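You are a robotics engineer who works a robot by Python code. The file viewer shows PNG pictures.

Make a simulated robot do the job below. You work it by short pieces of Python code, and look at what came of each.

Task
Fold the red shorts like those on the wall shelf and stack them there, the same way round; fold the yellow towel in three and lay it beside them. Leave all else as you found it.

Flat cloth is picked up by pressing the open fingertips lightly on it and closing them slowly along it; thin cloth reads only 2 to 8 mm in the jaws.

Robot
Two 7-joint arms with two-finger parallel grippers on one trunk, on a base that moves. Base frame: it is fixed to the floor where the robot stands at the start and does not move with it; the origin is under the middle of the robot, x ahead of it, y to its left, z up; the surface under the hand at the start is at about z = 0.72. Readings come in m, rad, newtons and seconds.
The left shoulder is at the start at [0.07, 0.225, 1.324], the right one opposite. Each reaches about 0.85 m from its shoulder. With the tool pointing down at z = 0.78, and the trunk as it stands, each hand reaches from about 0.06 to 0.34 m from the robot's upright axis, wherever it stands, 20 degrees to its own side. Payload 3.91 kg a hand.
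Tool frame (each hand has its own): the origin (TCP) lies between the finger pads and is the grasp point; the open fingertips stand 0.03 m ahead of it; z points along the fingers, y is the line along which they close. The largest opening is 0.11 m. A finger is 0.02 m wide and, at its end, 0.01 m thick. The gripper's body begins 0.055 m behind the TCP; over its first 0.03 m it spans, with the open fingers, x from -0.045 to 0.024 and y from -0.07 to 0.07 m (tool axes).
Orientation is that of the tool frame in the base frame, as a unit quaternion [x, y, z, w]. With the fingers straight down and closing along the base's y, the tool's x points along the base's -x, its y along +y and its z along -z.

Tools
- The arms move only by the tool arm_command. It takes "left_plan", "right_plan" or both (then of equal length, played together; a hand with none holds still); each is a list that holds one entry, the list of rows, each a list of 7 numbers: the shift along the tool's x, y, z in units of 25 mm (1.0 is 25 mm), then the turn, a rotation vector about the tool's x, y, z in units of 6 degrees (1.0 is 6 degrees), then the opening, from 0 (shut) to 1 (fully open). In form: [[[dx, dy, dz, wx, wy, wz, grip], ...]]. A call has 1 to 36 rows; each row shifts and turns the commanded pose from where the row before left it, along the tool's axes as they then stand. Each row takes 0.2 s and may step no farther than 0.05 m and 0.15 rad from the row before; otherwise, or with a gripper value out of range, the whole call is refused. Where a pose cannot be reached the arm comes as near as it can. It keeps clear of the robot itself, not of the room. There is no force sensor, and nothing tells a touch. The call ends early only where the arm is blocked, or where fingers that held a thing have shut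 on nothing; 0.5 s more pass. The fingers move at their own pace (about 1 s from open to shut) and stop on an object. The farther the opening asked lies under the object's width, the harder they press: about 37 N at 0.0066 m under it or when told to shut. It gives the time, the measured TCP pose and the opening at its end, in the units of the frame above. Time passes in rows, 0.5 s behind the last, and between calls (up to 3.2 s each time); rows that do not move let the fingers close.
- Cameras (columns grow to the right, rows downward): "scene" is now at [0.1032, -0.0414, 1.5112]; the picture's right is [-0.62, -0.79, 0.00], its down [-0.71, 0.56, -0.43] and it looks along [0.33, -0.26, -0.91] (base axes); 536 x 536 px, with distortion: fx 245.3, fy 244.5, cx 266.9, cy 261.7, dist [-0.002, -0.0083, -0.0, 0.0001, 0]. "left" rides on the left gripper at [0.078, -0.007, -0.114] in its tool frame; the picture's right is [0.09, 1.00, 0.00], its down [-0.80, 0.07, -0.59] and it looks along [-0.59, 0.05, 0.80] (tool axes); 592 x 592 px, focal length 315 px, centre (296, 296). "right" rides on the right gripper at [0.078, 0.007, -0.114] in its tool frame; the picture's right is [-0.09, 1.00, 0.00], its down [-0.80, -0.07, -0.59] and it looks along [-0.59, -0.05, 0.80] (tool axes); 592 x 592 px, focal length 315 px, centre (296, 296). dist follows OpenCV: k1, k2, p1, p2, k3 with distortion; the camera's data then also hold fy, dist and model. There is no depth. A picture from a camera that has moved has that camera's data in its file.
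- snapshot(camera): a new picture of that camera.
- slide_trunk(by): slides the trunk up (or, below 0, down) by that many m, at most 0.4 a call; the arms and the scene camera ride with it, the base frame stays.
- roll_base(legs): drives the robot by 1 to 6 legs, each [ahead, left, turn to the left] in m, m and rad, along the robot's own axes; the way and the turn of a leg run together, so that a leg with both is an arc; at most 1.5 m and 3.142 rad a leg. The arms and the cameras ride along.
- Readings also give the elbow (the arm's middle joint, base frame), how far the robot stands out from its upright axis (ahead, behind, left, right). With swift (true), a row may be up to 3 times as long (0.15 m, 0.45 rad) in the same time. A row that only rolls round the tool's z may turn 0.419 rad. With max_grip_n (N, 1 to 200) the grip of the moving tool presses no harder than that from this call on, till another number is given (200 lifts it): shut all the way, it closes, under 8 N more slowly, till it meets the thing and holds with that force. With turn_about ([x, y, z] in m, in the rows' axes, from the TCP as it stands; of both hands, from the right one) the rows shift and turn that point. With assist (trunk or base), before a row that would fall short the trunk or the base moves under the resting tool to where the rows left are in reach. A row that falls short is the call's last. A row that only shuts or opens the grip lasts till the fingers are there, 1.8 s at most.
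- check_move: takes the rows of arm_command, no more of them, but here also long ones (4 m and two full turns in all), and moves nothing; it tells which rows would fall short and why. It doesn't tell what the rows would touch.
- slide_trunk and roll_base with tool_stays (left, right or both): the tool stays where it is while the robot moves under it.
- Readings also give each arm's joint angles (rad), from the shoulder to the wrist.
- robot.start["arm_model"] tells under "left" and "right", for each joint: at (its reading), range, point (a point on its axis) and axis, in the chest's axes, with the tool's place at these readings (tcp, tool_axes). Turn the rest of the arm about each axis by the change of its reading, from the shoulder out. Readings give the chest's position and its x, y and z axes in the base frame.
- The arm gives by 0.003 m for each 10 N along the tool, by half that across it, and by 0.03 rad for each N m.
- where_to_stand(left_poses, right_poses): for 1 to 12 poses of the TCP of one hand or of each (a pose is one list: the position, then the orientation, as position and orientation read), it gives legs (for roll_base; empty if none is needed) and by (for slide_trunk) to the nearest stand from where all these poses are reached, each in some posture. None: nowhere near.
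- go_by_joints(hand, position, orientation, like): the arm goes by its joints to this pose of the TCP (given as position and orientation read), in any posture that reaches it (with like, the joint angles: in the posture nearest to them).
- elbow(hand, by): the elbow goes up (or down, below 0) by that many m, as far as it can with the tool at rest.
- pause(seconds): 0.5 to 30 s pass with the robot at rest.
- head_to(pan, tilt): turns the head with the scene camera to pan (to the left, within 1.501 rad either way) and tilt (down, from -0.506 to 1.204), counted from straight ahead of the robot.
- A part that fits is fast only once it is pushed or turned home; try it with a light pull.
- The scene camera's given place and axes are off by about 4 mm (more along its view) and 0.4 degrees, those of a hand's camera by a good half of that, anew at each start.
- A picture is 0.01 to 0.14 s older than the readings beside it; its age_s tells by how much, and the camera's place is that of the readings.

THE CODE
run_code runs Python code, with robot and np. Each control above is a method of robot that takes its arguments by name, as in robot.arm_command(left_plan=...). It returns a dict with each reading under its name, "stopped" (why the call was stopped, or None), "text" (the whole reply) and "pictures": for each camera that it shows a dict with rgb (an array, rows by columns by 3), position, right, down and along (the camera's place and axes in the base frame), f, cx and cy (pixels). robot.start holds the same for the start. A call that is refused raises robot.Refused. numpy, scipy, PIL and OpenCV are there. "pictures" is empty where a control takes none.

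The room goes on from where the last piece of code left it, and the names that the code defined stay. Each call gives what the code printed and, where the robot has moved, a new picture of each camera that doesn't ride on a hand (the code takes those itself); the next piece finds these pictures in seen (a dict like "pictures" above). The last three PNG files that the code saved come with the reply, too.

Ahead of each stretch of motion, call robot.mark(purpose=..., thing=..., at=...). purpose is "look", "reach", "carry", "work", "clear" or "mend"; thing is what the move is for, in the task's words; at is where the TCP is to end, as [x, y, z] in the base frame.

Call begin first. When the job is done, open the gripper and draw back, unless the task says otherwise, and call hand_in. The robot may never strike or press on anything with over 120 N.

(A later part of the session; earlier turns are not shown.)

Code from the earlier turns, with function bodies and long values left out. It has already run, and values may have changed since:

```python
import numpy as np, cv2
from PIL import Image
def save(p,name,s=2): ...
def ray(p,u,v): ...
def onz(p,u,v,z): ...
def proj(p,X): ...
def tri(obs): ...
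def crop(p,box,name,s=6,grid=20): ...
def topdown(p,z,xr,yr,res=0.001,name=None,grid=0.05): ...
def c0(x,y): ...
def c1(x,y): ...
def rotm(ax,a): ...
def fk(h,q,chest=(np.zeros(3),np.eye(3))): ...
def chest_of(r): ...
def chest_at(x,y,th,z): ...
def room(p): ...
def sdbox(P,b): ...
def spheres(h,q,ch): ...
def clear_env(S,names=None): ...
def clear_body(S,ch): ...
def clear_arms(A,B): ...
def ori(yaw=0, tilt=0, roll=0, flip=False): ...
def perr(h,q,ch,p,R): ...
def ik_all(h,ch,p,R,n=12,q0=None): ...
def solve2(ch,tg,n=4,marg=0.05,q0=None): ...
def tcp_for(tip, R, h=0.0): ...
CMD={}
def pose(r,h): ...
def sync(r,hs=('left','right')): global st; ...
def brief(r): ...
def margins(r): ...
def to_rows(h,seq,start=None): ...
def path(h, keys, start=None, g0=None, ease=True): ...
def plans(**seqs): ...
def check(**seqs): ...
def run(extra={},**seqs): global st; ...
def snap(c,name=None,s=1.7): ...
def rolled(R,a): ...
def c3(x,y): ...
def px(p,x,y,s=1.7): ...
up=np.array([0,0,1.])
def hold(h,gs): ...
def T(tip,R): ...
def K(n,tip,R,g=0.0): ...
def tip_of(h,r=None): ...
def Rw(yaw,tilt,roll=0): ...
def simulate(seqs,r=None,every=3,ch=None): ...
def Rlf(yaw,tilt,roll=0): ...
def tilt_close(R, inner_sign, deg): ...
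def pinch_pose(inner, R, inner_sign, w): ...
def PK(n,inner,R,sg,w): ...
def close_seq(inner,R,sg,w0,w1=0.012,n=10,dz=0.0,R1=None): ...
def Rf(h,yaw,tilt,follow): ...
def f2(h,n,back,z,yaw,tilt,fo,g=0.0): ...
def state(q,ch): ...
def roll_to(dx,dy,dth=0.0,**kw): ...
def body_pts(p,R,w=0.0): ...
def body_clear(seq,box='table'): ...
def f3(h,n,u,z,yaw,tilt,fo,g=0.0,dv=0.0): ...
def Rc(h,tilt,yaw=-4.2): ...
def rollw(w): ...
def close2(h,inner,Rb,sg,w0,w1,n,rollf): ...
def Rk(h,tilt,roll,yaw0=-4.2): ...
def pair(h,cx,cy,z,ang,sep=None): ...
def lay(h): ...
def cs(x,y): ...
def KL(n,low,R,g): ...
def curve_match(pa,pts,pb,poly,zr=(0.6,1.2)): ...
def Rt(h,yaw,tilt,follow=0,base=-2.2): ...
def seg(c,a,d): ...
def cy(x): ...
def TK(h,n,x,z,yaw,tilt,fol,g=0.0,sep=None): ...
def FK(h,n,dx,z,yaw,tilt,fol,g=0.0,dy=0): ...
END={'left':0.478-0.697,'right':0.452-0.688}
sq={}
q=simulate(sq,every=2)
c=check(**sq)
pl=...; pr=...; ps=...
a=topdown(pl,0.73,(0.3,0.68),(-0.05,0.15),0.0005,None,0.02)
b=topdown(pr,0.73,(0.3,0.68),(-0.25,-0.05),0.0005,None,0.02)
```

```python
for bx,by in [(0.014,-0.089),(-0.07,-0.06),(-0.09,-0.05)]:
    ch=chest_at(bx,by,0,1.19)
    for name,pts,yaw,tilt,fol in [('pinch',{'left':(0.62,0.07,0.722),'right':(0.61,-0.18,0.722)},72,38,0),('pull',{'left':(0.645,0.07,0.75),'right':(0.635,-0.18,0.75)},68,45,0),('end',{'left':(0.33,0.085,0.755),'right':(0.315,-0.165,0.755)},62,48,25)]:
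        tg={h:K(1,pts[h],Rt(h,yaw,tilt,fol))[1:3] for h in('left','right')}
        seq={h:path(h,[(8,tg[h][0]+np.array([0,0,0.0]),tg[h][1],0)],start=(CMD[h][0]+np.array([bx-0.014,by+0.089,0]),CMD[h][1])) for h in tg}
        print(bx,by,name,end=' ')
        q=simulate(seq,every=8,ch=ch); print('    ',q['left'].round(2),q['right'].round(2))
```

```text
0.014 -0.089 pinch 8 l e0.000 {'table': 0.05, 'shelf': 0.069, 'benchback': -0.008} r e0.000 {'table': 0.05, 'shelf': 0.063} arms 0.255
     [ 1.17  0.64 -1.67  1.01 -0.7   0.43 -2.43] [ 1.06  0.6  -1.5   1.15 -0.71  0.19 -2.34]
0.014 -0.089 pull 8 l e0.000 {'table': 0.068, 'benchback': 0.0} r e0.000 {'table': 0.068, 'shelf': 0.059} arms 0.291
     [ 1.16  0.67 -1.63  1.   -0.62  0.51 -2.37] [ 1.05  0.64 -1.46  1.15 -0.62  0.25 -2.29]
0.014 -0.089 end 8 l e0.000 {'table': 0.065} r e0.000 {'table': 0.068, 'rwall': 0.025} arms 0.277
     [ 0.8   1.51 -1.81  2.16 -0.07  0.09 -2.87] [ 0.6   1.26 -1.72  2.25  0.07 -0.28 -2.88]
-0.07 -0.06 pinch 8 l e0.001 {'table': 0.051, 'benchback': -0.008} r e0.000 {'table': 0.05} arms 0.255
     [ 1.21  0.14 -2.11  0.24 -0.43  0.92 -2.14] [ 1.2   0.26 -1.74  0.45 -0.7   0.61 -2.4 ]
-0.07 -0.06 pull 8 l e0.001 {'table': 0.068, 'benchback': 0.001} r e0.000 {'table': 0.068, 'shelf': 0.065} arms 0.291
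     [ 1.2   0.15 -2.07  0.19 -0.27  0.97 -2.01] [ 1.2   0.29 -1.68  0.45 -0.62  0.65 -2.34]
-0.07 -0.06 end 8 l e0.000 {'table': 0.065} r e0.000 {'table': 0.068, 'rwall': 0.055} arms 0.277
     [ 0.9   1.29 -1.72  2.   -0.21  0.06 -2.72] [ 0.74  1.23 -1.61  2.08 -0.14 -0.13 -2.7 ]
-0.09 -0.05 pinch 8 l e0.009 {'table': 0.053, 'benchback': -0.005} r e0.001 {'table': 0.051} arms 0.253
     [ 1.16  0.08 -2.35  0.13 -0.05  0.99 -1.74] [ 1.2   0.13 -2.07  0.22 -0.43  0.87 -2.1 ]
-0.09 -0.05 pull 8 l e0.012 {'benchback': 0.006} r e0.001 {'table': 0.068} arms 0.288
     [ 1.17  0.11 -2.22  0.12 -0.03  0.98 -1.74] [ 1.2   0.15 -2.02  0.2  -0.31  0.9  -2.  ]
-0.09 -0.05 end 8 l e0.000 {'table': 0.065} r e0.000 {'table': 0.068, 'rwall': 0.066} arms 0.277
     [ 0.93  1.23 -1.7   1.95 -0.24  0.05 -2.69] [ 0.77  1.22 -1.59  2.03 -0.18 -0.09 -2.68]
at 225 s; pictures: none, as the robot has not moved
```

```python
ps=snap('scene')
tipsnow={h:tip_of(h) for h in('left','right')}; print(tipsnow)
# far crease corners: left (0.617,0.088), right (0.607,-0.203)
INN={'left':np.array([0.588,0.048,0.7245]),'right':np.array([0.580,-0.166,0.7245])}
RP={'left':Rt('left',76,32,0),'right':Rt('right',76,32,0)}
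SGI={h:(1 if RP[h][0,1]<0 else -1) for h in RP}   # inner finger = robot side
print(SGI)
sq={}
for h in('left','right'):
    p=tipsnow[h]; R=CMD[h][1]; z=R[:,2]; s=1 if h=='left' else -1
    k=[K(3,p+np.array([-0.009,0,0.0]),R,0.26),
       K(7,p+np.array([-0.012,0,0.0])-z*0.045,R,0.32),
       K(10,p+np.array([0.0,0,0.012])-z*0.062,Rt(h,66,50,28),0.42),
       PK(15,INN[h]+np.array([-0.05,s*0.035,0.085]),Rt(h,73,38,8),SGI[h],0.06),
       PK(20,INN[h]+np.array([0,0,0.035]),RP[h],SGI[h],0.066)]
    sq[h]=path(h,k)
simulate(sq,every=2)
print(body_clear(sq['left']),body_clear(sq['left'],'benchback'))
dn={h:path(h,[PK(4,INN[h],RP[h],SGI[h],0.066)],start=sq[h][-1][:2],g0=0.6) for h in sq}
print(body_clear(dn['left'],'benchback'))
simulate({h:sq[h]+dn[h] for h in sq},every=24)
c=check(**sq)
```

```text
{'left': array([0.4775, 0.0721, 0.7566]), 'right': array([ 0.452 , -0.1771,  0.7559])}
{'left': 1, 'right': -1}
2 l e0.000 {'table': 0.036, 'benchback': 0.062} r e0.000 {'table': 0.036, 'rwall': 0.045} arms 0.301
4 l e0.000 {'table': 0.037, 'benchback': 0.067} r e0.000 {'table': 0.036, 'rwall': 0.044} arms 0.301
6 l e0.000 {'table': 0.046} r e0.000 {'table': 0.045, 'rwall': 0.034} arms 0.326
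8 l e0.000 {'table': 0.067} r e0.000 {'table': 0.066, 'rwall': 0.022} arms 0.326
10 l e0.000 {} r e0.000 {'rwall': 0.019} arms 0.326
12 l e0.000 {} r e0.000 {'rwall': 0.044} arms 0.326
14 l e0.000 {} r e0.000 {'shelf': 0.068} arms 0.276
16 l e0.000 {'shelf': 0.041} r e0.000 {'shelf': 0.038} arms 0.240
18 l e0.000 {'shelf': 0.03, 'benchback': 0.064} r e0.000 {'shelf': 0.027} arms 0.210
20 l e0.000 {'shelf': 0.03, 'benchback': 0.052, 'stack': 0.069} r e0.000 {'shelf': 0.025} arms 0.185
[0.02, 0.02, 0.02, 0.018, 0.02, 0.026, 0.035, 0.044, 0.055, 0.066, 0.073, 0.08, 0.086, 0.089, 0.086, 0.079, 0.07, 0.06, 0.05, 0.039] [0.045, 0.047, 0.049, 0.052, 0.056, 0.063, 0.073, 0.08, 0.082, 0.082, 0.075, 0.072, 0.07, 0.07, 0.071, 0.066, 0.06, 0.053, 0.048, 0.044]
[0.041, 0.038, 0.03, 0.026]
24 l e0.000 {'table': 0.066, 'shelf': 0.036, 'benchback': 0.029} r e0.000 {'table': 0.066, 'shelf': 0.032} arms 0.185
every row is in reach
at 225 s; pictures: scene
```

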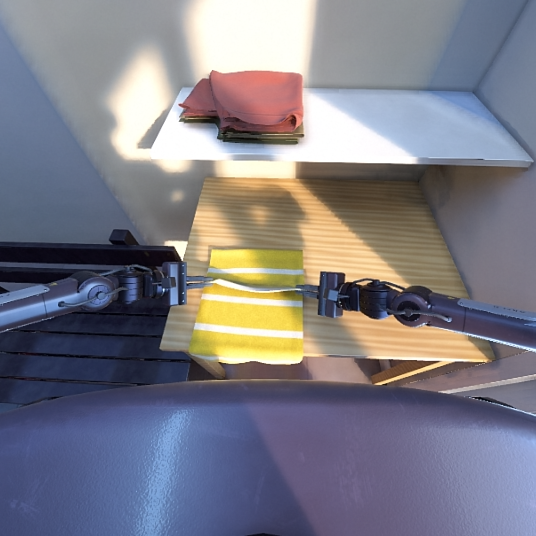

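```python
def mk(h,out,upz,ya,ti):
    p=tipsnow[h]; R=CMD[h][1]; s=1 if h=='left' else -1
    k=[K(3,p+np.array([-0.009,0,0.0]),R,0.26),
       K(7,p+np.array([-0.014,s*out*0.75,upz*0.5]),Rt(h,(62+ya)/2,(55+ti)/2,38),0.34),
       K(10,p+np.array([-0.002,s*out,upz]),Rt(h,ya,ti,28),0.42),
       PK(15,INN[h]+np.array([-0.055,s*0.018,0.075]),Rt(h,75,38,8),SGI[h],0.06),
       PK(20,INN[h]+np.array([0,0,0.028]),RP[h],SGI[h],0.066)]
    return path(h,k)
RP={'left':Rt('left',76,35,0),'right':Rt('right',76,37,0)}
for args in [(0.03,0.045,72,44),(0.022,0.05,74,42)]:
    sq={h:mk(h,*args) for h in('left','right')}
    print(args); q=simulate(sq,every=2)
    print(np.round(q['left'],2),np.round(q['right'],2))
```

```text
(0.03, 0.045, 72, 44)
2 l e0.000 {'table': 0.036, 'benchback': 0.063} r e0.000 {'table': 0.036, 'rwall': 0.045} arms 0.301
4 l e0.000 {'table': 0.037, 'benchback': 0.067} r e0.000 {'table': 0.036, 'rwall': 0.044} arms 0.301
6 l e0.000 {'table': 0.05, 'benchback': 0.07} r e0.000 {'table': 0.049, 'rwall': 0.039} arms 0.315
8 l e0.000 {} r e0.000 {'rwall': 0.033} arms 0.326
10 l e0.000 {} r e0.000 {'rwall': 0.036} arms 0.326
12 l e0.000 {} r e0.000 {'rwall': 0.062} arms 0.287
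14 l e0.000 {} r e0.000 {} arms 0.242
16 l e0.000 {'shelf': 0.049} r e0.000 {'shelf': 0.048} arms 0.224
18 l e0.000 {'shelf': 0.041, 'benchback': 0.056} r e0.000 {'shelf': 0.042} arms 0.214
20 l e0.000 {'shelf': 0.034, 'benchback': 0.041} r e0.000 {'shelf': 0.034} arms 0.208
[ 1.25  0.62 -1.65  1.06 -0.84  0.38 -2.44] [ 1.15  0.59 -1.5   1.16 -0.81  0.21 -2.34]
(0.022, 0.05, 74, 42)
2 l e0.000 {'table': 0.036, 'benchback': 0.063} r e0.000 {'table': 0.036, 'rwall': 0.045} arms 0.301
4 l e0.000 {'table': 0.037, 'benchback': 0.067} r e0.000 {'table': 0.036, 'rwall': 0.044} arms 0.301
6 l e0.000 {'table': 0.052} r e0.000 {'table': 0.051, 'rwall': 0.04} arms 0.309
8 l e0.000 {} r e0.000 {'rwall': 0.035} arms 0.319
10 l e0.000 {} r e0.000 {'rwall': 0.041} arms 0.309
12 l e0.000 {} r e0.000 {'rwall': 0.066} arms 0.276
14 l e0.000 {} r e0.000 {} arms 0.242
16 l e0.000 {'shelf': 0.049, 'benchback': 0.07} r e0.000 {'shelf': 0.048} arms 0.226
18 l e0.000 {'shelf': 0.041, 'benchback': 0.055} r e0.000 {'shelf': 0.043} arms 0.215
20 l e0.000 {'shelf': 0.034, 'benchback': 0.041} r e0.000 {'shelf': 0.034} arms 0.208
[ 1.25  0.62 -1.64  1.06 -0.84  0.38 -2.44] [ 1.15  0.59 -1.5   1.16 -0.81  0.21 -2.35]
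at 225 s; pictures: none, as the robot has not moved
```

```python
c=check(**sq)
if 'every row is in reach' in c['text']:
    robot.mark(purpose='reach',thing='yellow towel',at=[float(v) for v in sq['right'][-1][0]])
    r=run(**sq)
    ps=snap('scene'); pl=snap('left','l.png'); pr=snap('right','r.png')
    topdown(ps,0.728,(0.18,0.75),(-0.32,0.24),0.0007,'td.png');
```

```text
every row is in reach
t 229.5 stopped None base [0.0142, -0.089, 0.001] chest z 1.1898 out [0.66, 0.26, 0.46, 0.45]
  left [0.6179 0.0643 0.7832] z [ 0.12 -0.57 -0.82] y [-0.98 -0.2   0.  ] w 0.0653 q [ 1.25  0.64 -1.65  1.1  -0.83  0.38 -2.43] el [0.324, 0.298, 1.11] err [-0.6  0.7  0.4]
  right [ 0.6082 -0.1844  0.7829] z [ 0.17  0.58 -0.8 ] y [ 0.96 -0.28  0.  ] w 0.0645 q [ 1.13  0.61 -1.47  1.21 -0.82  0.18 -2.34] el [0.318, -0.471, 1.082] err [-0.7  0.5  0.4]
at 230 s; pictures: scene, l.png, r.png, td.png
```

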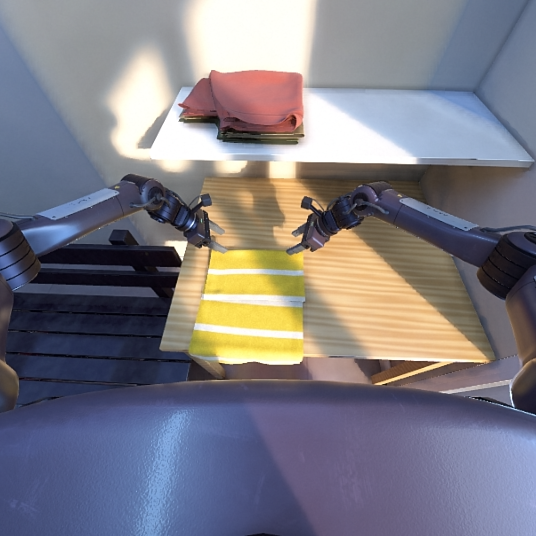

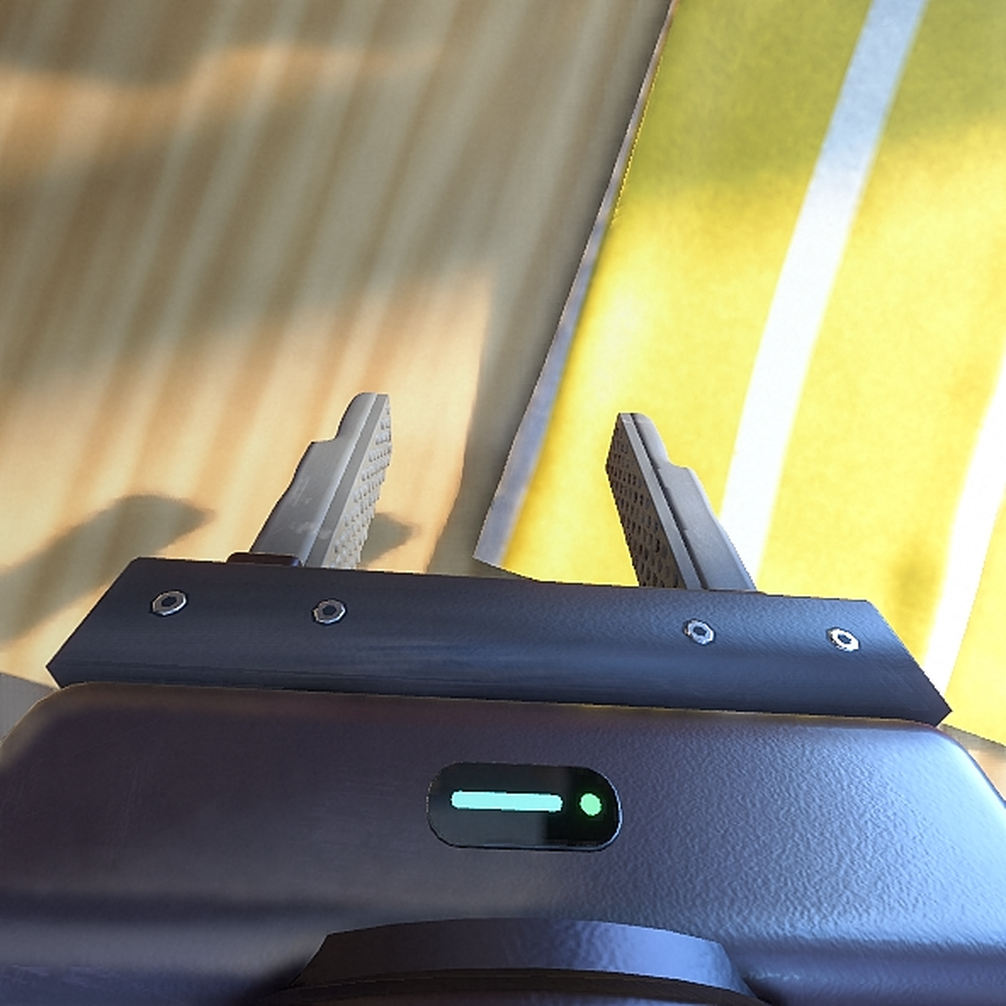

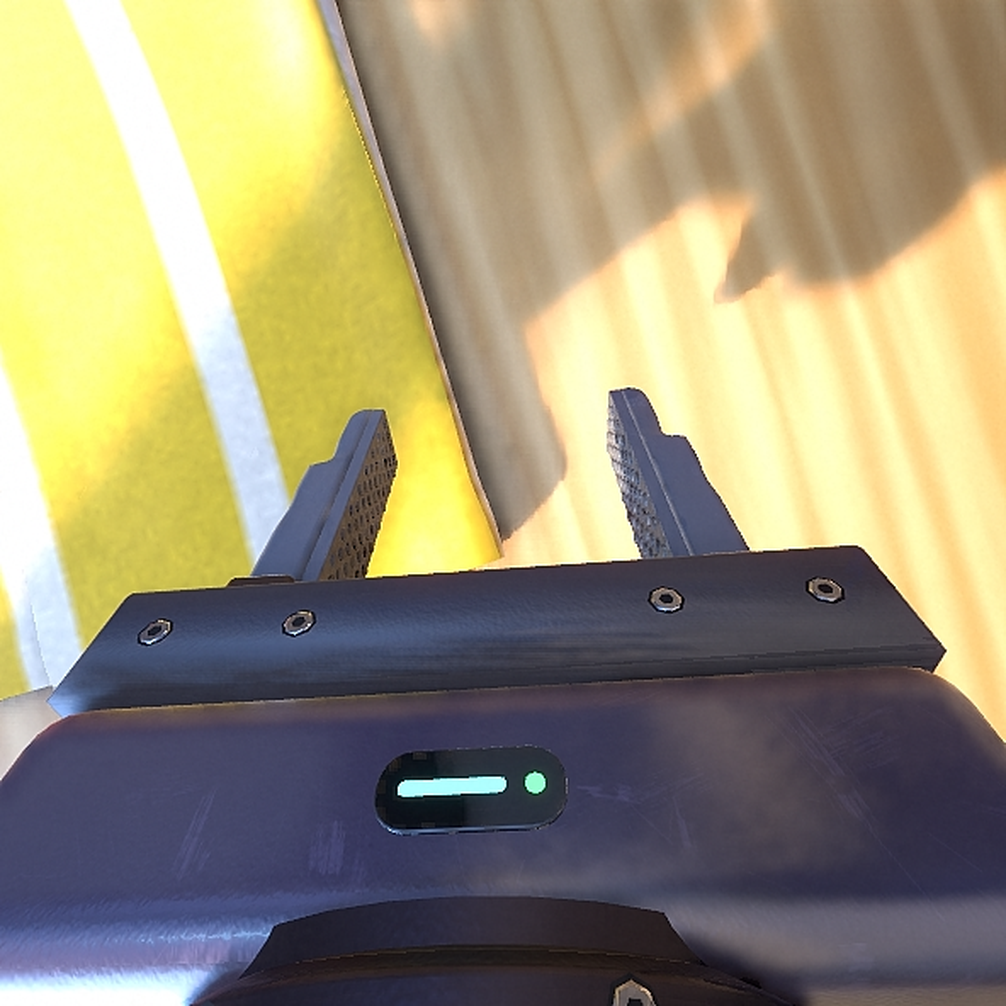

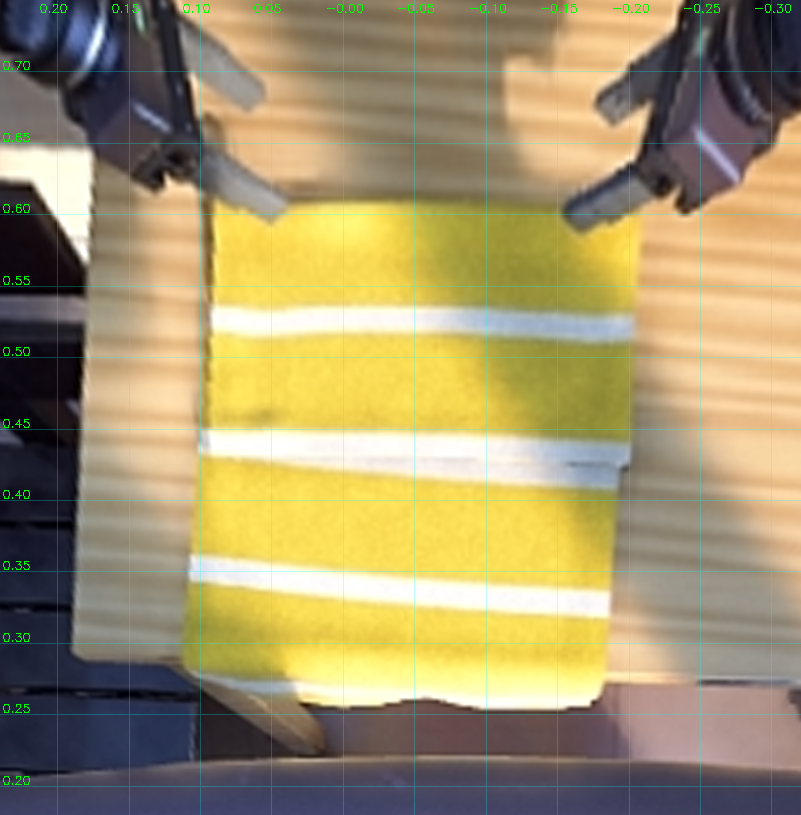

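```python
a=topdown(pl,0.728,(0.38,0.70),(-0.05,0.15),0.0005,None,0.02); b=topdown(pr,0.728,(0.38,0.70),(-0.25,-0.05),0.0005,None,0.02)
Image.fromarray(np.hstack([a,b])).save('td.png')
# crease corner heights by triangulation with the scene camera
crop(ps,(195,235,325,315),'c.png',7)
print(onz(*px(pl,476,557),0.728),onz(*px(pl,506,568),0.732),onz(*px(pr,500,556),0.73))
```

```text
[0.6178 0.0902 0.728 ] [0.6066 0.0906 0.732 ] [ 0.5969 -0.2054  0.73  ]
at 230 s; pictures: td.png, c.png
```

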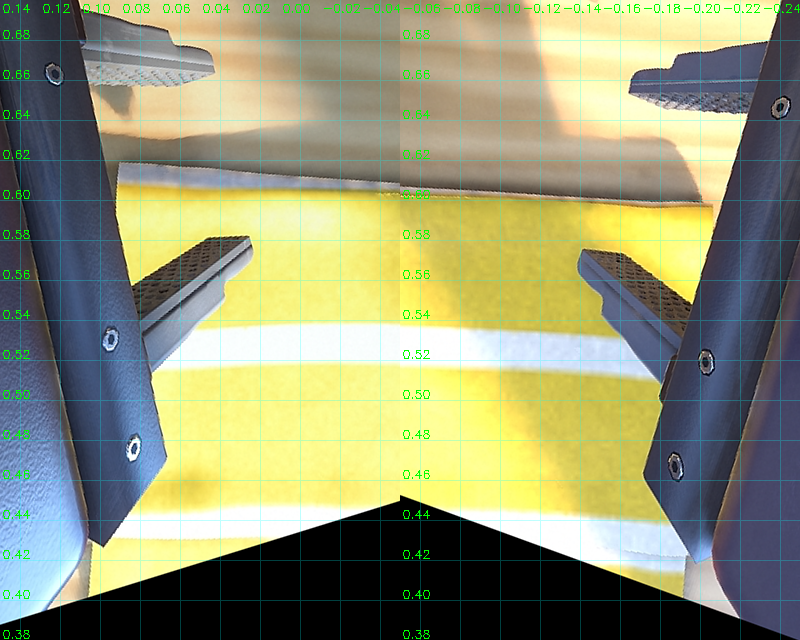

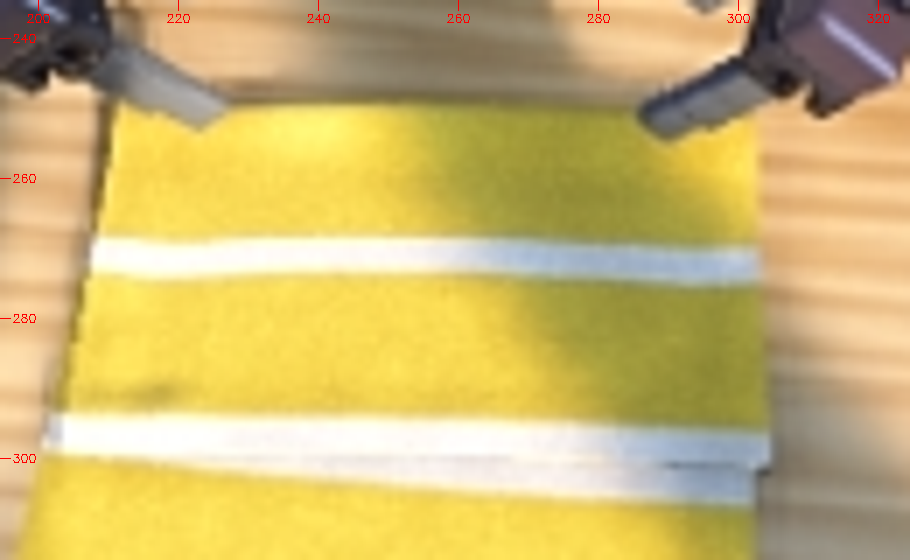

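```python
INN={'left':np.array([0.583,0.050,0.7235]),'right':np.array([0.569,-0.168,0.7235])}
RP={'left':Rt('left',80,34,0),'right':Rt('right',78,36,0)}
rf=lambda w: min(8.0,np.degrees(np.arctan(0.0040/max(w,0.01))))
sq={}
for h in('left','right'):
    cs=close2(h,INN[h],RP[h],SGI[h],0.060,0.014,8,rf)
    p,R,_=cs[0]
    sq[h]=path(h,[(4,p+up*0.008,R,0.06/0.11),(7,p,R,0.06/0.11)])+cs
simulate(sq,every=5)
print(min(body_clear(sq['left'],'benchback')))
c=check(**sq)
if 'every row is in reach' in c['text']:
    robot.mark(purpose='reach',thing='yellow towel',at=[float(v) for v in sq['right'][-1][0]])
    r=run(**sq)
    pl=snap('left','l.png'); pr=snap('right','r.png')
```

```text
5 l e0.000 {'table': 0.061, 'shelf': 0.024, 'benchback': 0.026, 'stack': 0.068} r e0.000 {'table': 0.059, 'shelf': 0.035} arms 0.206
10 l e0.000 {'table': 0.057, 'shelf': 0.027, 'benchback': 0.024} r e0.000 {'table': 0.055, 'shelf': 0.039} arms 0.205
15 l e0.000 {'table': 0.054, 'shelf': 0.028, 'benchback': 0.025} r e0.000 {'table': 0.052, 'shelf': 0.04} arms 0.203
17 l e0.000 {'table': 0.055, 'shelf': 0.03, 'benchback': 0.026} r e0.000 {'table': 0.052, 'shelf': 0.042} arms 0.202
0.023
every row is in reach
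t 234.0 stopped None base [0.0143, -0.089, 0.001] chest z 1.1898 out [0.64, 0.26, 0.43, 0.44]
  left [0.594  0.0601 0.7544] z [-0.04 -0.57 -0.82] y [-0.98 -0.13  0.14] w 0.0049 q [ 1.25  0.54 -1.72  0.94 -0.91  0.53 -2.49] el [0.338, 0.271, 1.102] err [1.1 0.2 1.7]
  right [ 0.5784 -0.1788  0.7546] z [ 0.04  0.6  -0.8 ] y [ 0.96 -0.24 -0.14] w 0.0065 q [ 1.11  0.56 -1.5   1.12 -0.89  0.28 -2.35] el [0.322, -0.457, 1.073] err [1.  1.2 2.2]
at 234 s; pictures: scene, l.png, r.png
```

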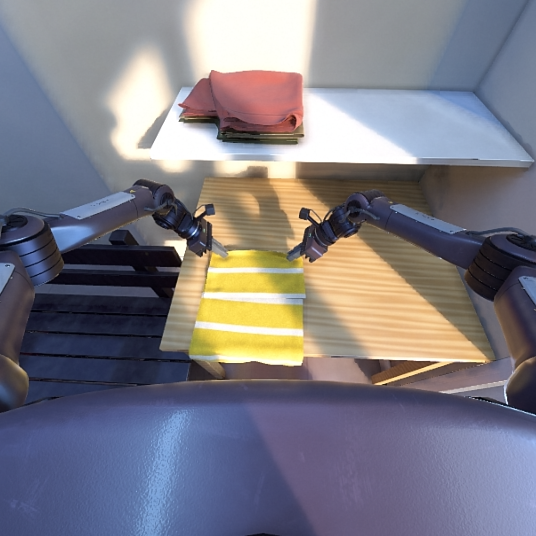

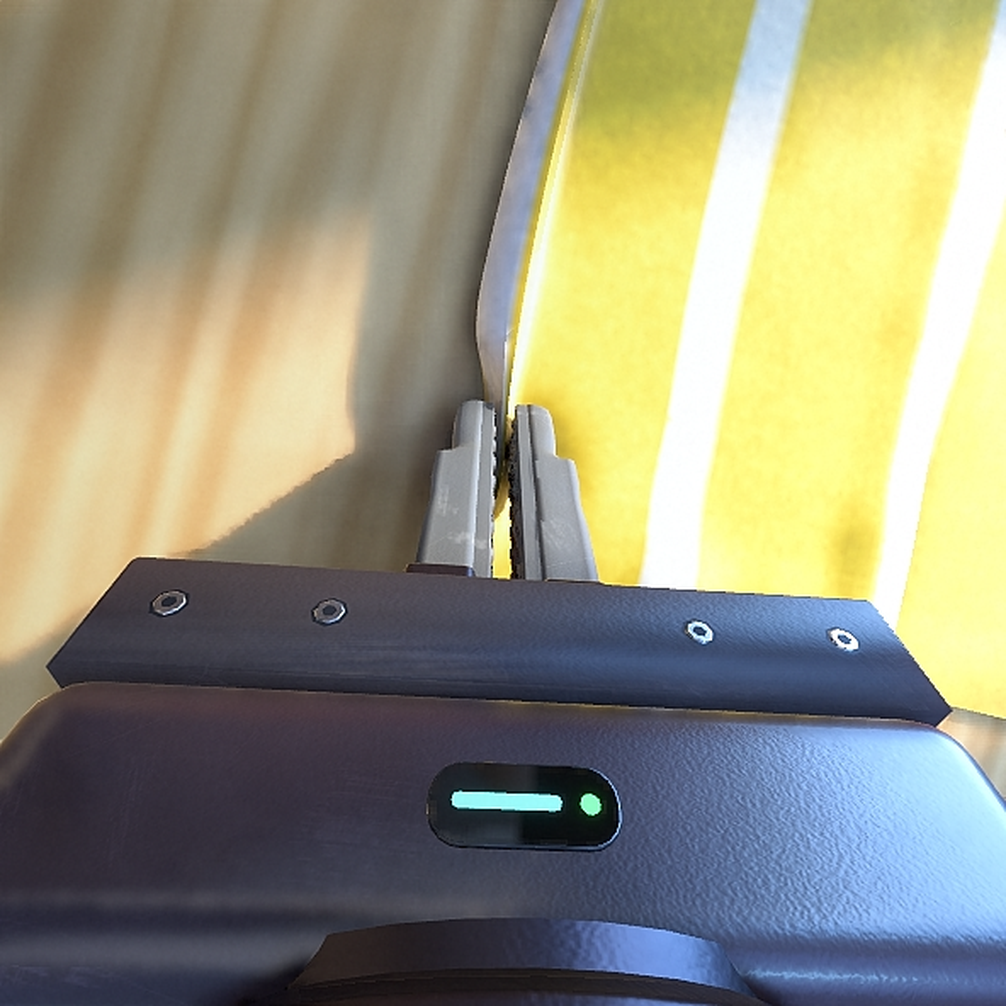

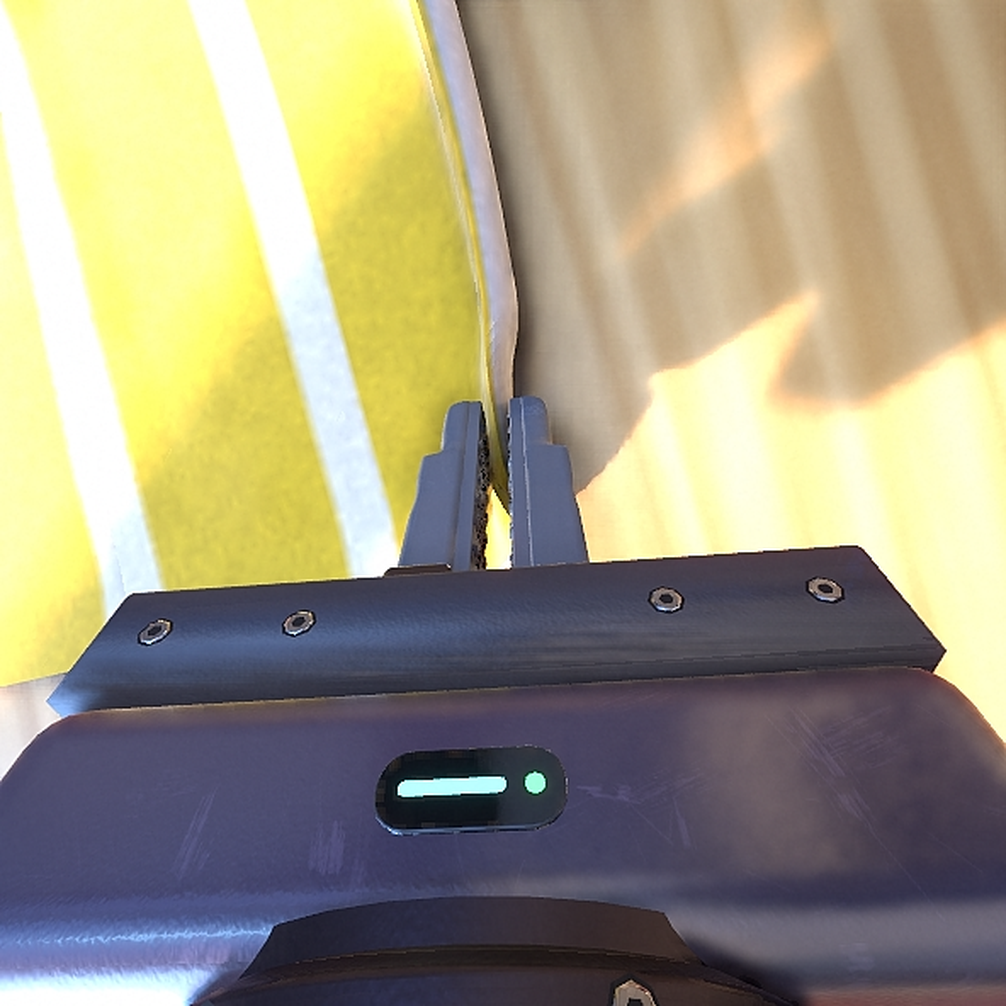

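```python
ps=snap('scene')
topdown(ps,0.726,(0.18,0.75),(-0.32,0.24),0.0007,'td.png')
crop(pl,(230,170,370,330),'c.png',6); crop(pr,(230,170,370,330),'c2.png',6)
print(tip_of('left'),tip_of('right'))
```

```text
[0.5929 0.0429 0.7299] [ 0.5795 -0.1607  0.7307]
at 234 s; pictures: td.png, c.png, c2.png
```

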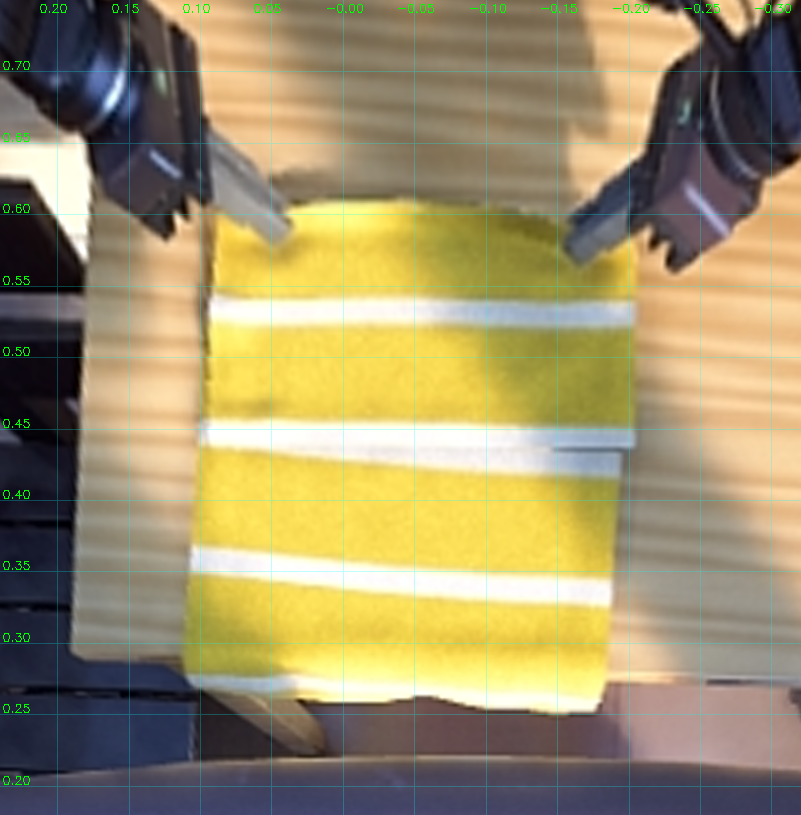

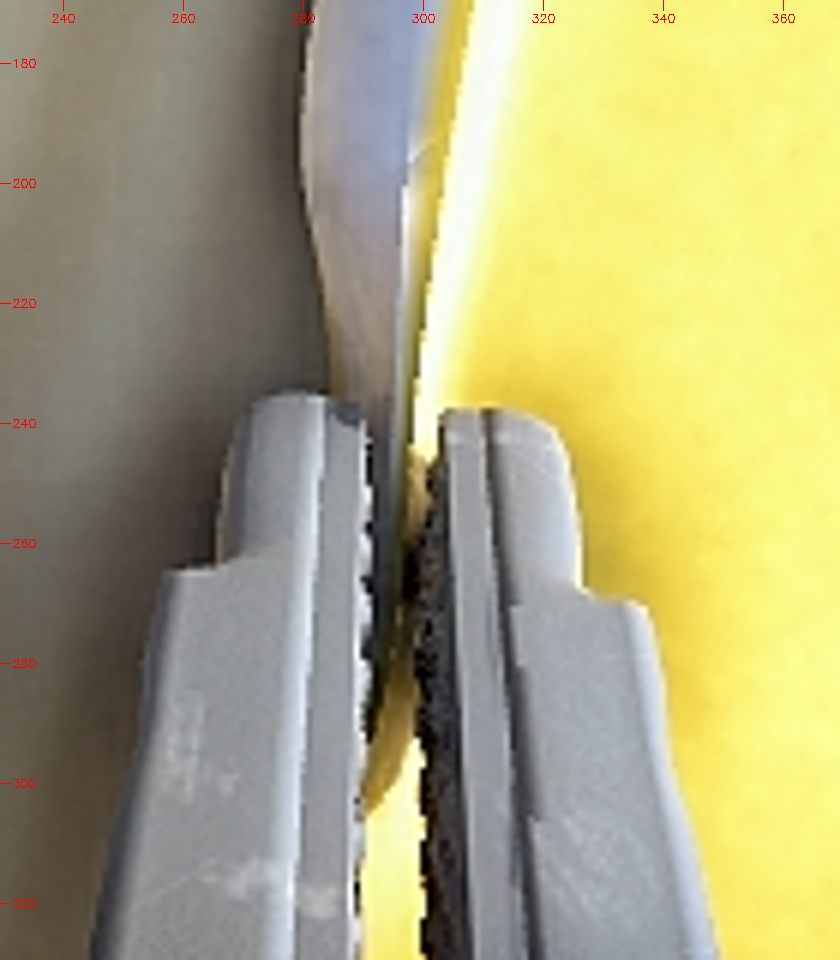

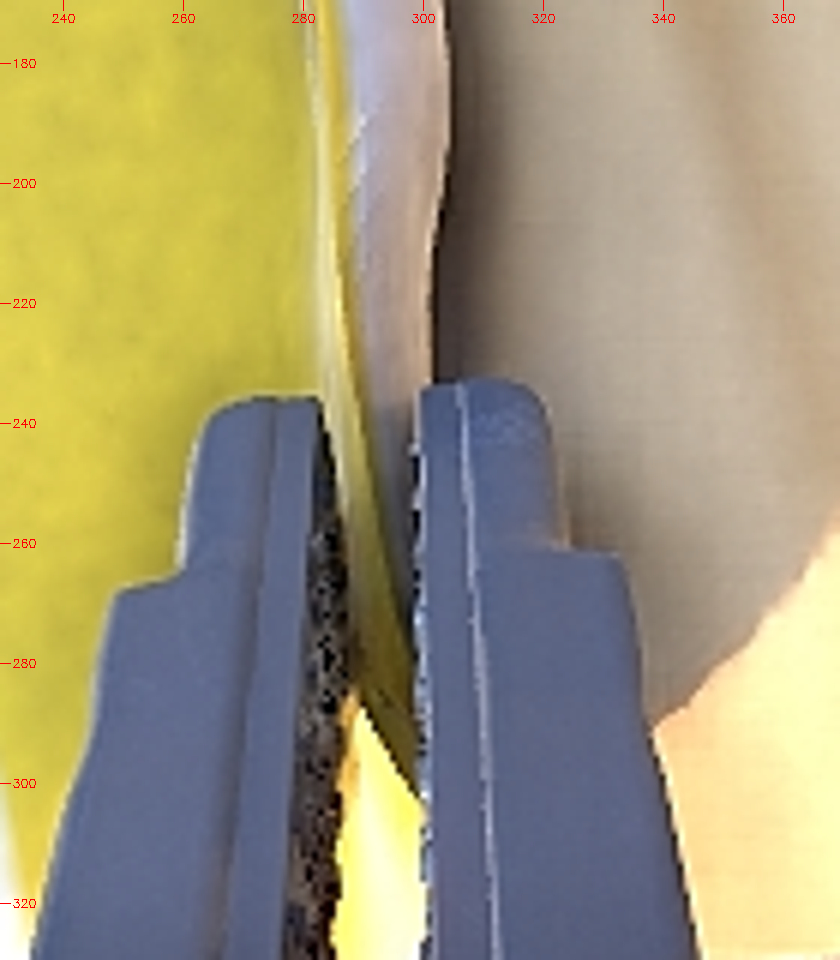

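```python
t0={h:tip_of(h) for h in('left','right')}
D={'left':0.049,'right':0.056}
sq={}
for h in('left','right'):
    d=D[h]
    sq[h]=path(h,[FK(h,3,0.012,0.742,76,39,-5),FK(h,8,d,0.752,69,47,-8)])
    sq[h]+=path(h,[FK(h,4,d-0.016,0.792,66,50,-3),FK(h,8,d-0.052,0.836,66,50,3),FK(h,13,d-0.105,0.864,66,48,10)],start=sq[h][-1][:2])
simulate(sq,every=2)
print(body_clear(sq['left'],'benchback'))
c=check(**sq)
```

```text
2 l e0.000 {'table': 0.062, 'shelf': 0.046, 'benchback': 0.024} r e0.000 {'table': 0.061, 'shelf': 0.053} arms 0.211
4 l e0.000 {'table': 0.067, 'shelf': 0.064, 'benchback': 0.02} r e0.000 {'table': 0.067, 'shelf': 0.064} arms 0.228
6 l e0.000 {'table': 0.065, 'shelf': 0.066, 'benchback': 0.015} r e0.000 {'table': 0.065, 'shelf': 0.063} arms 0.251
8 l e0.000 {'table': 0.063, 'shelf': 0.066, 'benchback': 0.011} r e0.000 {'table': 0.063, 'shelf': 0.06} arms 0.261
10 l e0.000 {'benchback': 0.019} r e0.000 {'shelf': 0.063} arms 0.262
12 l e0.000 {'shelf': 0.058, 'benchback': 0.033} r e0.000 {'shelf': 0.058} arms 0.264
14 l e0.000 {'shelf': 0.05, 'benchback': 0.06} r e0.000 {'shelf': 0.049} arms 0.268
16 l e0.000 {'shelf': 0.065} r e0.000 {'shelf': 0.064} arms 0.264
18 l e0.000 {} r e0.000 {} arms 0.256
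20 l e0.000 {} r e0.000 {'rwall': 0.069} arms 0.251
21 l e0.000 {} r e0.000 {'rwall': 0.066} arms 0.248
[0.023, 0.021, 0.018, 0.015, 0.012, 0.009, 0.007, 0.005, 0.008, 0.014, 0.022, 0.028, 0.036, 0.05, 0.066, 0.078, 0.088, 0.097, 0.103, 0.107, 0.111]
every row is in reach
at 234 s; pictures: scene
```

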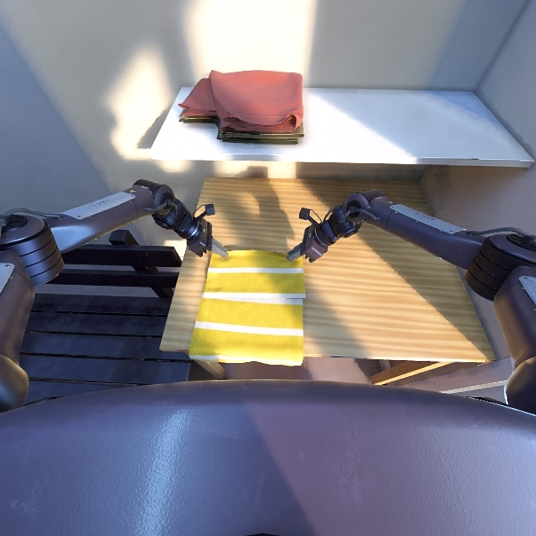

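```python
D={'left':0.052,'right':0.058}
sq={}
for h in('left','right'):
    d=D[h]
    sq[h]=path(h,[FK(h,3,0.012,0.744,76,37,-5),FK(h,8,d,0.762,68,42,-6)])
    sq[h]+=path(h,[FK(h,4,d-0.016,0.795,66,48,-2),FK(h,8,d-0.052,0.836,66,50,4),FK(h,13,d-0.105,0.864,66,48,10)],start=sq[h][-1][:2])
simulate(sq,every=2)
bc=body_clear(sq['left'],'benchback'); print(bc)
c=check(**sq)
if 'every row is in reach' in c['text'] and min(bc)>0.014:
    robot.mark(purpose='work',thing='yellow towel',at=[float(v) for v in sq['right'][-1][0]])
    r=run(**sq)
    ps=snap('scene'); pl=snap('left','l.png'); pr=snap('right','r.png')
    topdown(ps,0.726,(0.18,0.75),(-0.32,0.24),0.0007,'td.png');
```

```text
2 l e0.000 {'table': 0.064, 'shelf': 0.044, 'benchback': 0.026} r e0.000 {'table': 0.063, 'shelf': 0.05} arms 0.205
4 l e0.000 {'shelf': 0.057, 'benchback': 0.028} r e0.000 {'shelf': 0.057} arms 0.214
6 l e0.000 {'shelf': 0.053, 'benchback': 0.028} r e0.000 {'shelf': 0.05} arms 0.228
8 l e0.000 {'shelf': 0.047, 'benchback': 0.028} r e0.000 {'shelf': 0.042} arms 0.237
10 l e0.000 {'shelf': 0.056, 'benchback': 0.033} r e0.000 {'shelf': 0.05} arms 0.246
12 l e0.000 {'shelf': 0.05, 'benchback': 0.042} r e0.000 {'shelf': 0.05} arms 0.258
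14 l e0.000 {'shelf': 0.046, 'benchback': 0.064} r e0.000 {'shelf': 0.046} arms 0.263
16 l e0.000 {'shelf': 0.064} r e0.000 {'shelf': 0.063} arms 0.263
18 l e0.000 {} r e0.000 {} arms 0.256
20 l e0.000 {} r e0.000 {'rwall': 0.07} arms 0.251
21 l e0.000 {} r e0.000 {'rwall': 0.067} arms 0.248
[0.024, 0.022, 0.023, 0.023, 0.024, 0.024, 0.025, 0.025, 0.027, 0.029, 0.03, 0.034, 0.041, 0.054, 0.068, 0.079, 0.089, 0.097, 0.103, 0.107, 0.111]
every row is in reach
t 238.8 stopped None base [0.0142, -0.089, 0.001] chest z 1.1898 out [0.56, 0.26, 0.56, 0.54]
  left [0.5312 0.0677 0.8843] z [ 0.28 -0.69 -0.67] y [-0.96 -0.26 -0.13] w 0.0041 q [ 1.13  1.14 -1.42  1.81 -0.66  0.23 -2.31] el [0.215, 0.398, 1.131] err [-0.6  0.4  0.2]
  right [ 0.5221 -0.1768  0.8834] z [ 0.33  0.66 -0.67] y [ 0.93 -0.34  0.13] w 0.0046 q [ 1.01  1.   -1.31  1.9  -0.66 -0.04 -2.18] el [0.236, -0.559, 1.1] err [-0.7  0.6 -0.7]
at 240 s; pictures: scene, l.png, r.png, td.png
```

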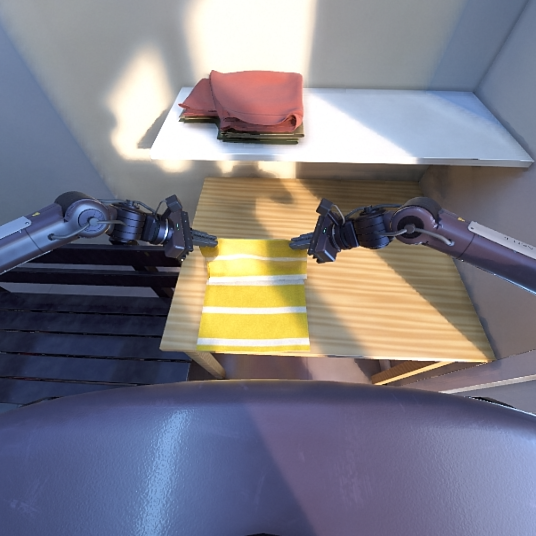

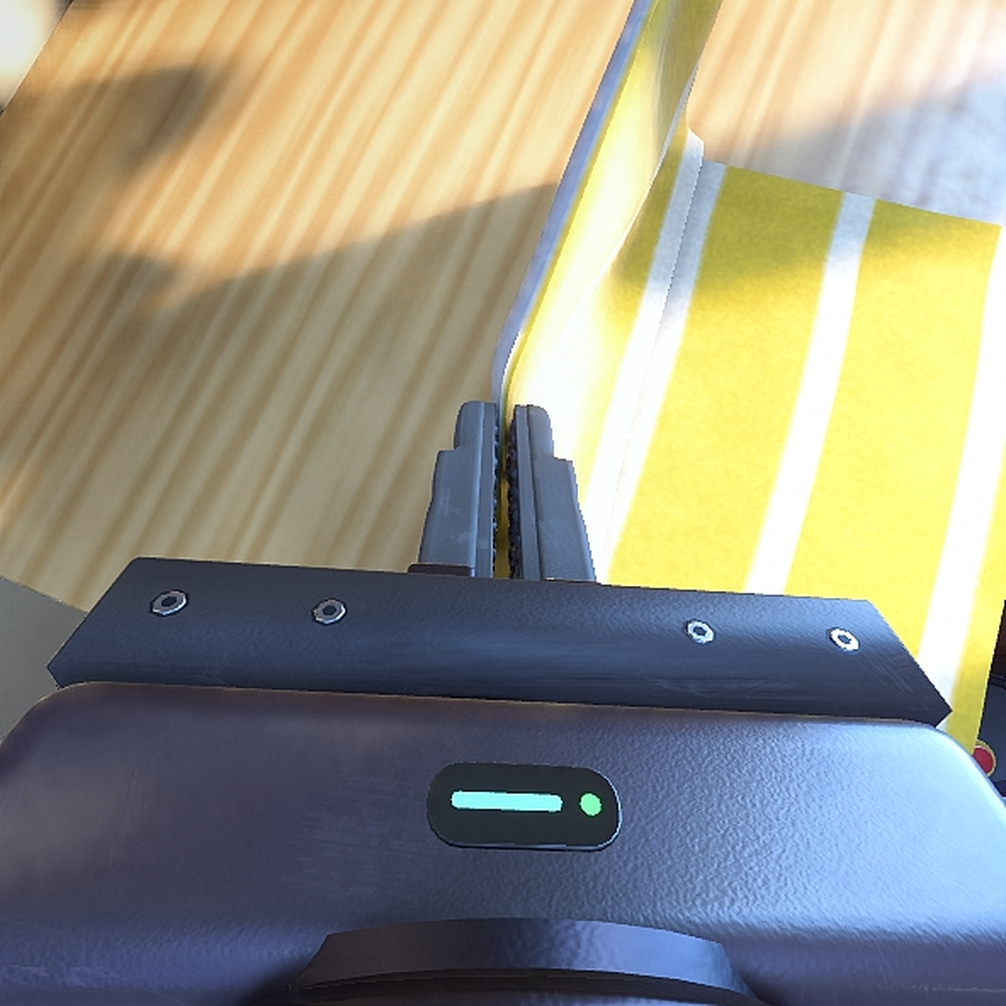

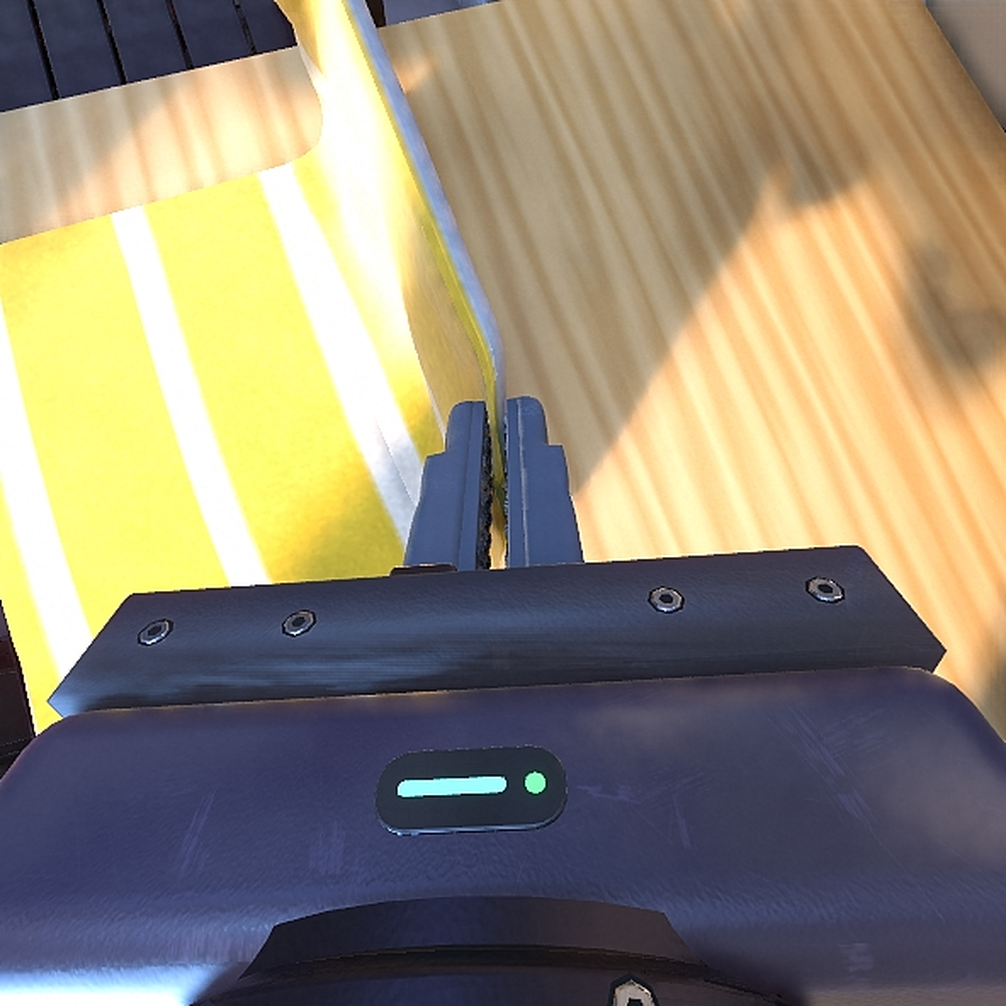

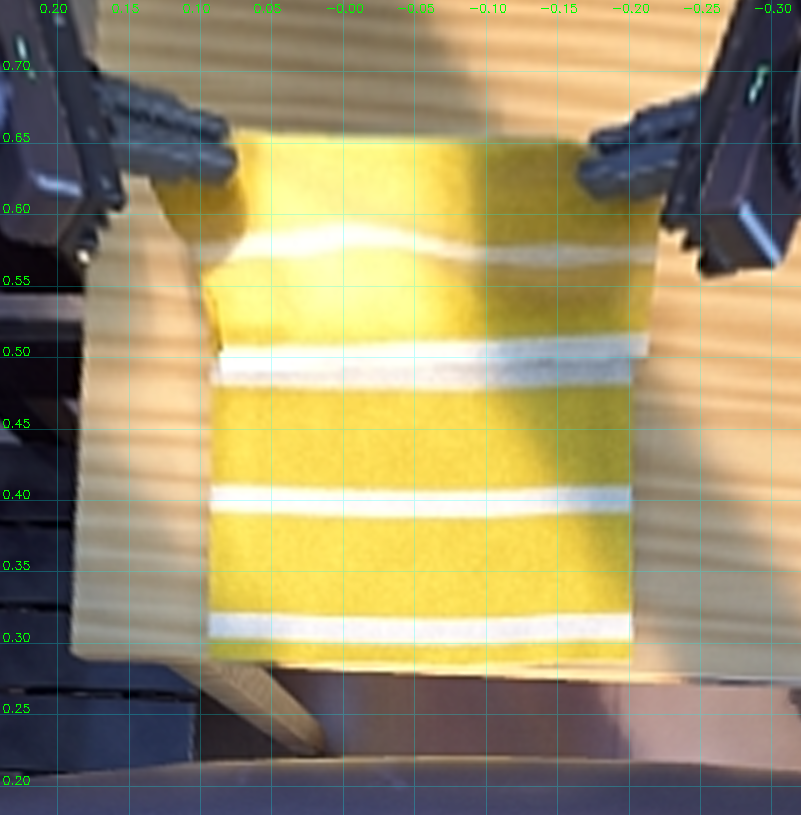

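```python
robot.mark(purpose='work',thing='yellow towel',at=[0.31,-0.17,0.77])
r=roll_to(-0.105,0.0)
t1={h:tip_of(h) for h in('left','right')}; print(t1)
E={'left':np.array([0.311,0.048]),'right':np.array([0.315,-0.157])}
def GK(h,n,f,z,yaw,tilt,fol,g=0.0):
    p=np.r_[t1[h][:2]*(1-f)+E[h]*f,z]; return K(n,p,Rt(h,yaw,tilt,fol,base=0),g)
sq={h:path(h,[GK(h,5,0.45,0.83,68,47,20),GK(h,9,0.8,0.788,70,45,29),GK(h,14,1.0,0.752,70,44,35)]) for h in('left','right')}
q=simulate(sq,every=2); print(q)
print(body_clear(sq['left'])[-3:])
c=check(**sq)
ps=snap('scene'); topdown(ps,0.726,(0.18,0.75),(-0.32,0.24),0.0007,'td.png');
```

```text
t 241.3 stopped None base [-0.0933, -0.0919, 0.001] chest z 1.1898 out [0.56, 0.26, 0.56, 0.54]
  left [0.4251 0.0685 0.8843] z [ 0.28 -0.69 -0.67] y [-0.96 -0.26 -0.13] w 0.0041 q [ 1.13  1.14 -1.42  1.81 -0.66  0.23 -2.31] el [0.109, 0.399, 1.131] err [0. 0. 0.]
  right [ 0.4164 -0.1763  0.8829] z [ 0.33  0.67 -0.67] y [ 0.94 -0.33  0.13] w 0.0046 q [ 1.01  1.   -1.31  1.89 -0.65 -0.03 -2.2 ] el [0.13, -0.559, 1.1] err [0. 0. 0.]
{'left': array([0.4334, 0.0478, 0.8642]), 'right': array([ 0.4263, -0.1562,  0.8629])}
2 l e0.000 {} r e0.000 {'rwall': 0.059} arms 0.246
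4 l e0.000 {} r e0.000 {'rwall': 0.055} arms 0.242
6 l e0.000 {} r e0.000 {'rwall': 0.051} arms 0.237
8 l e0.000 {} r e0.000 {'rwall': 0.05} arms 0.230
10 l e0.000 {} r e0.000 {'rwall': 0.05} arms 0.227
12 l e0.000 {} r e0.000 {'table': 0.067, 'rwall': 0.051} arms 0.225
14 l e0.000 {'table': 0.068} r e0.000 {'table': 0.06, 'rwall': 0.052} arms 0.224
{'left': array([ 0.9099,  1.2352, -1.6268,  1.9681, -0.3866,  0.0531, -2.9218]), 'right': array([ 0.8285,  1.0628, -1.5224,  1.9646, -0.4263, -0.1048, -2.8721])}
[0.031, 0.026, 0.022]
every row is in reach
at 242 s; pictures: scene, td.png
```

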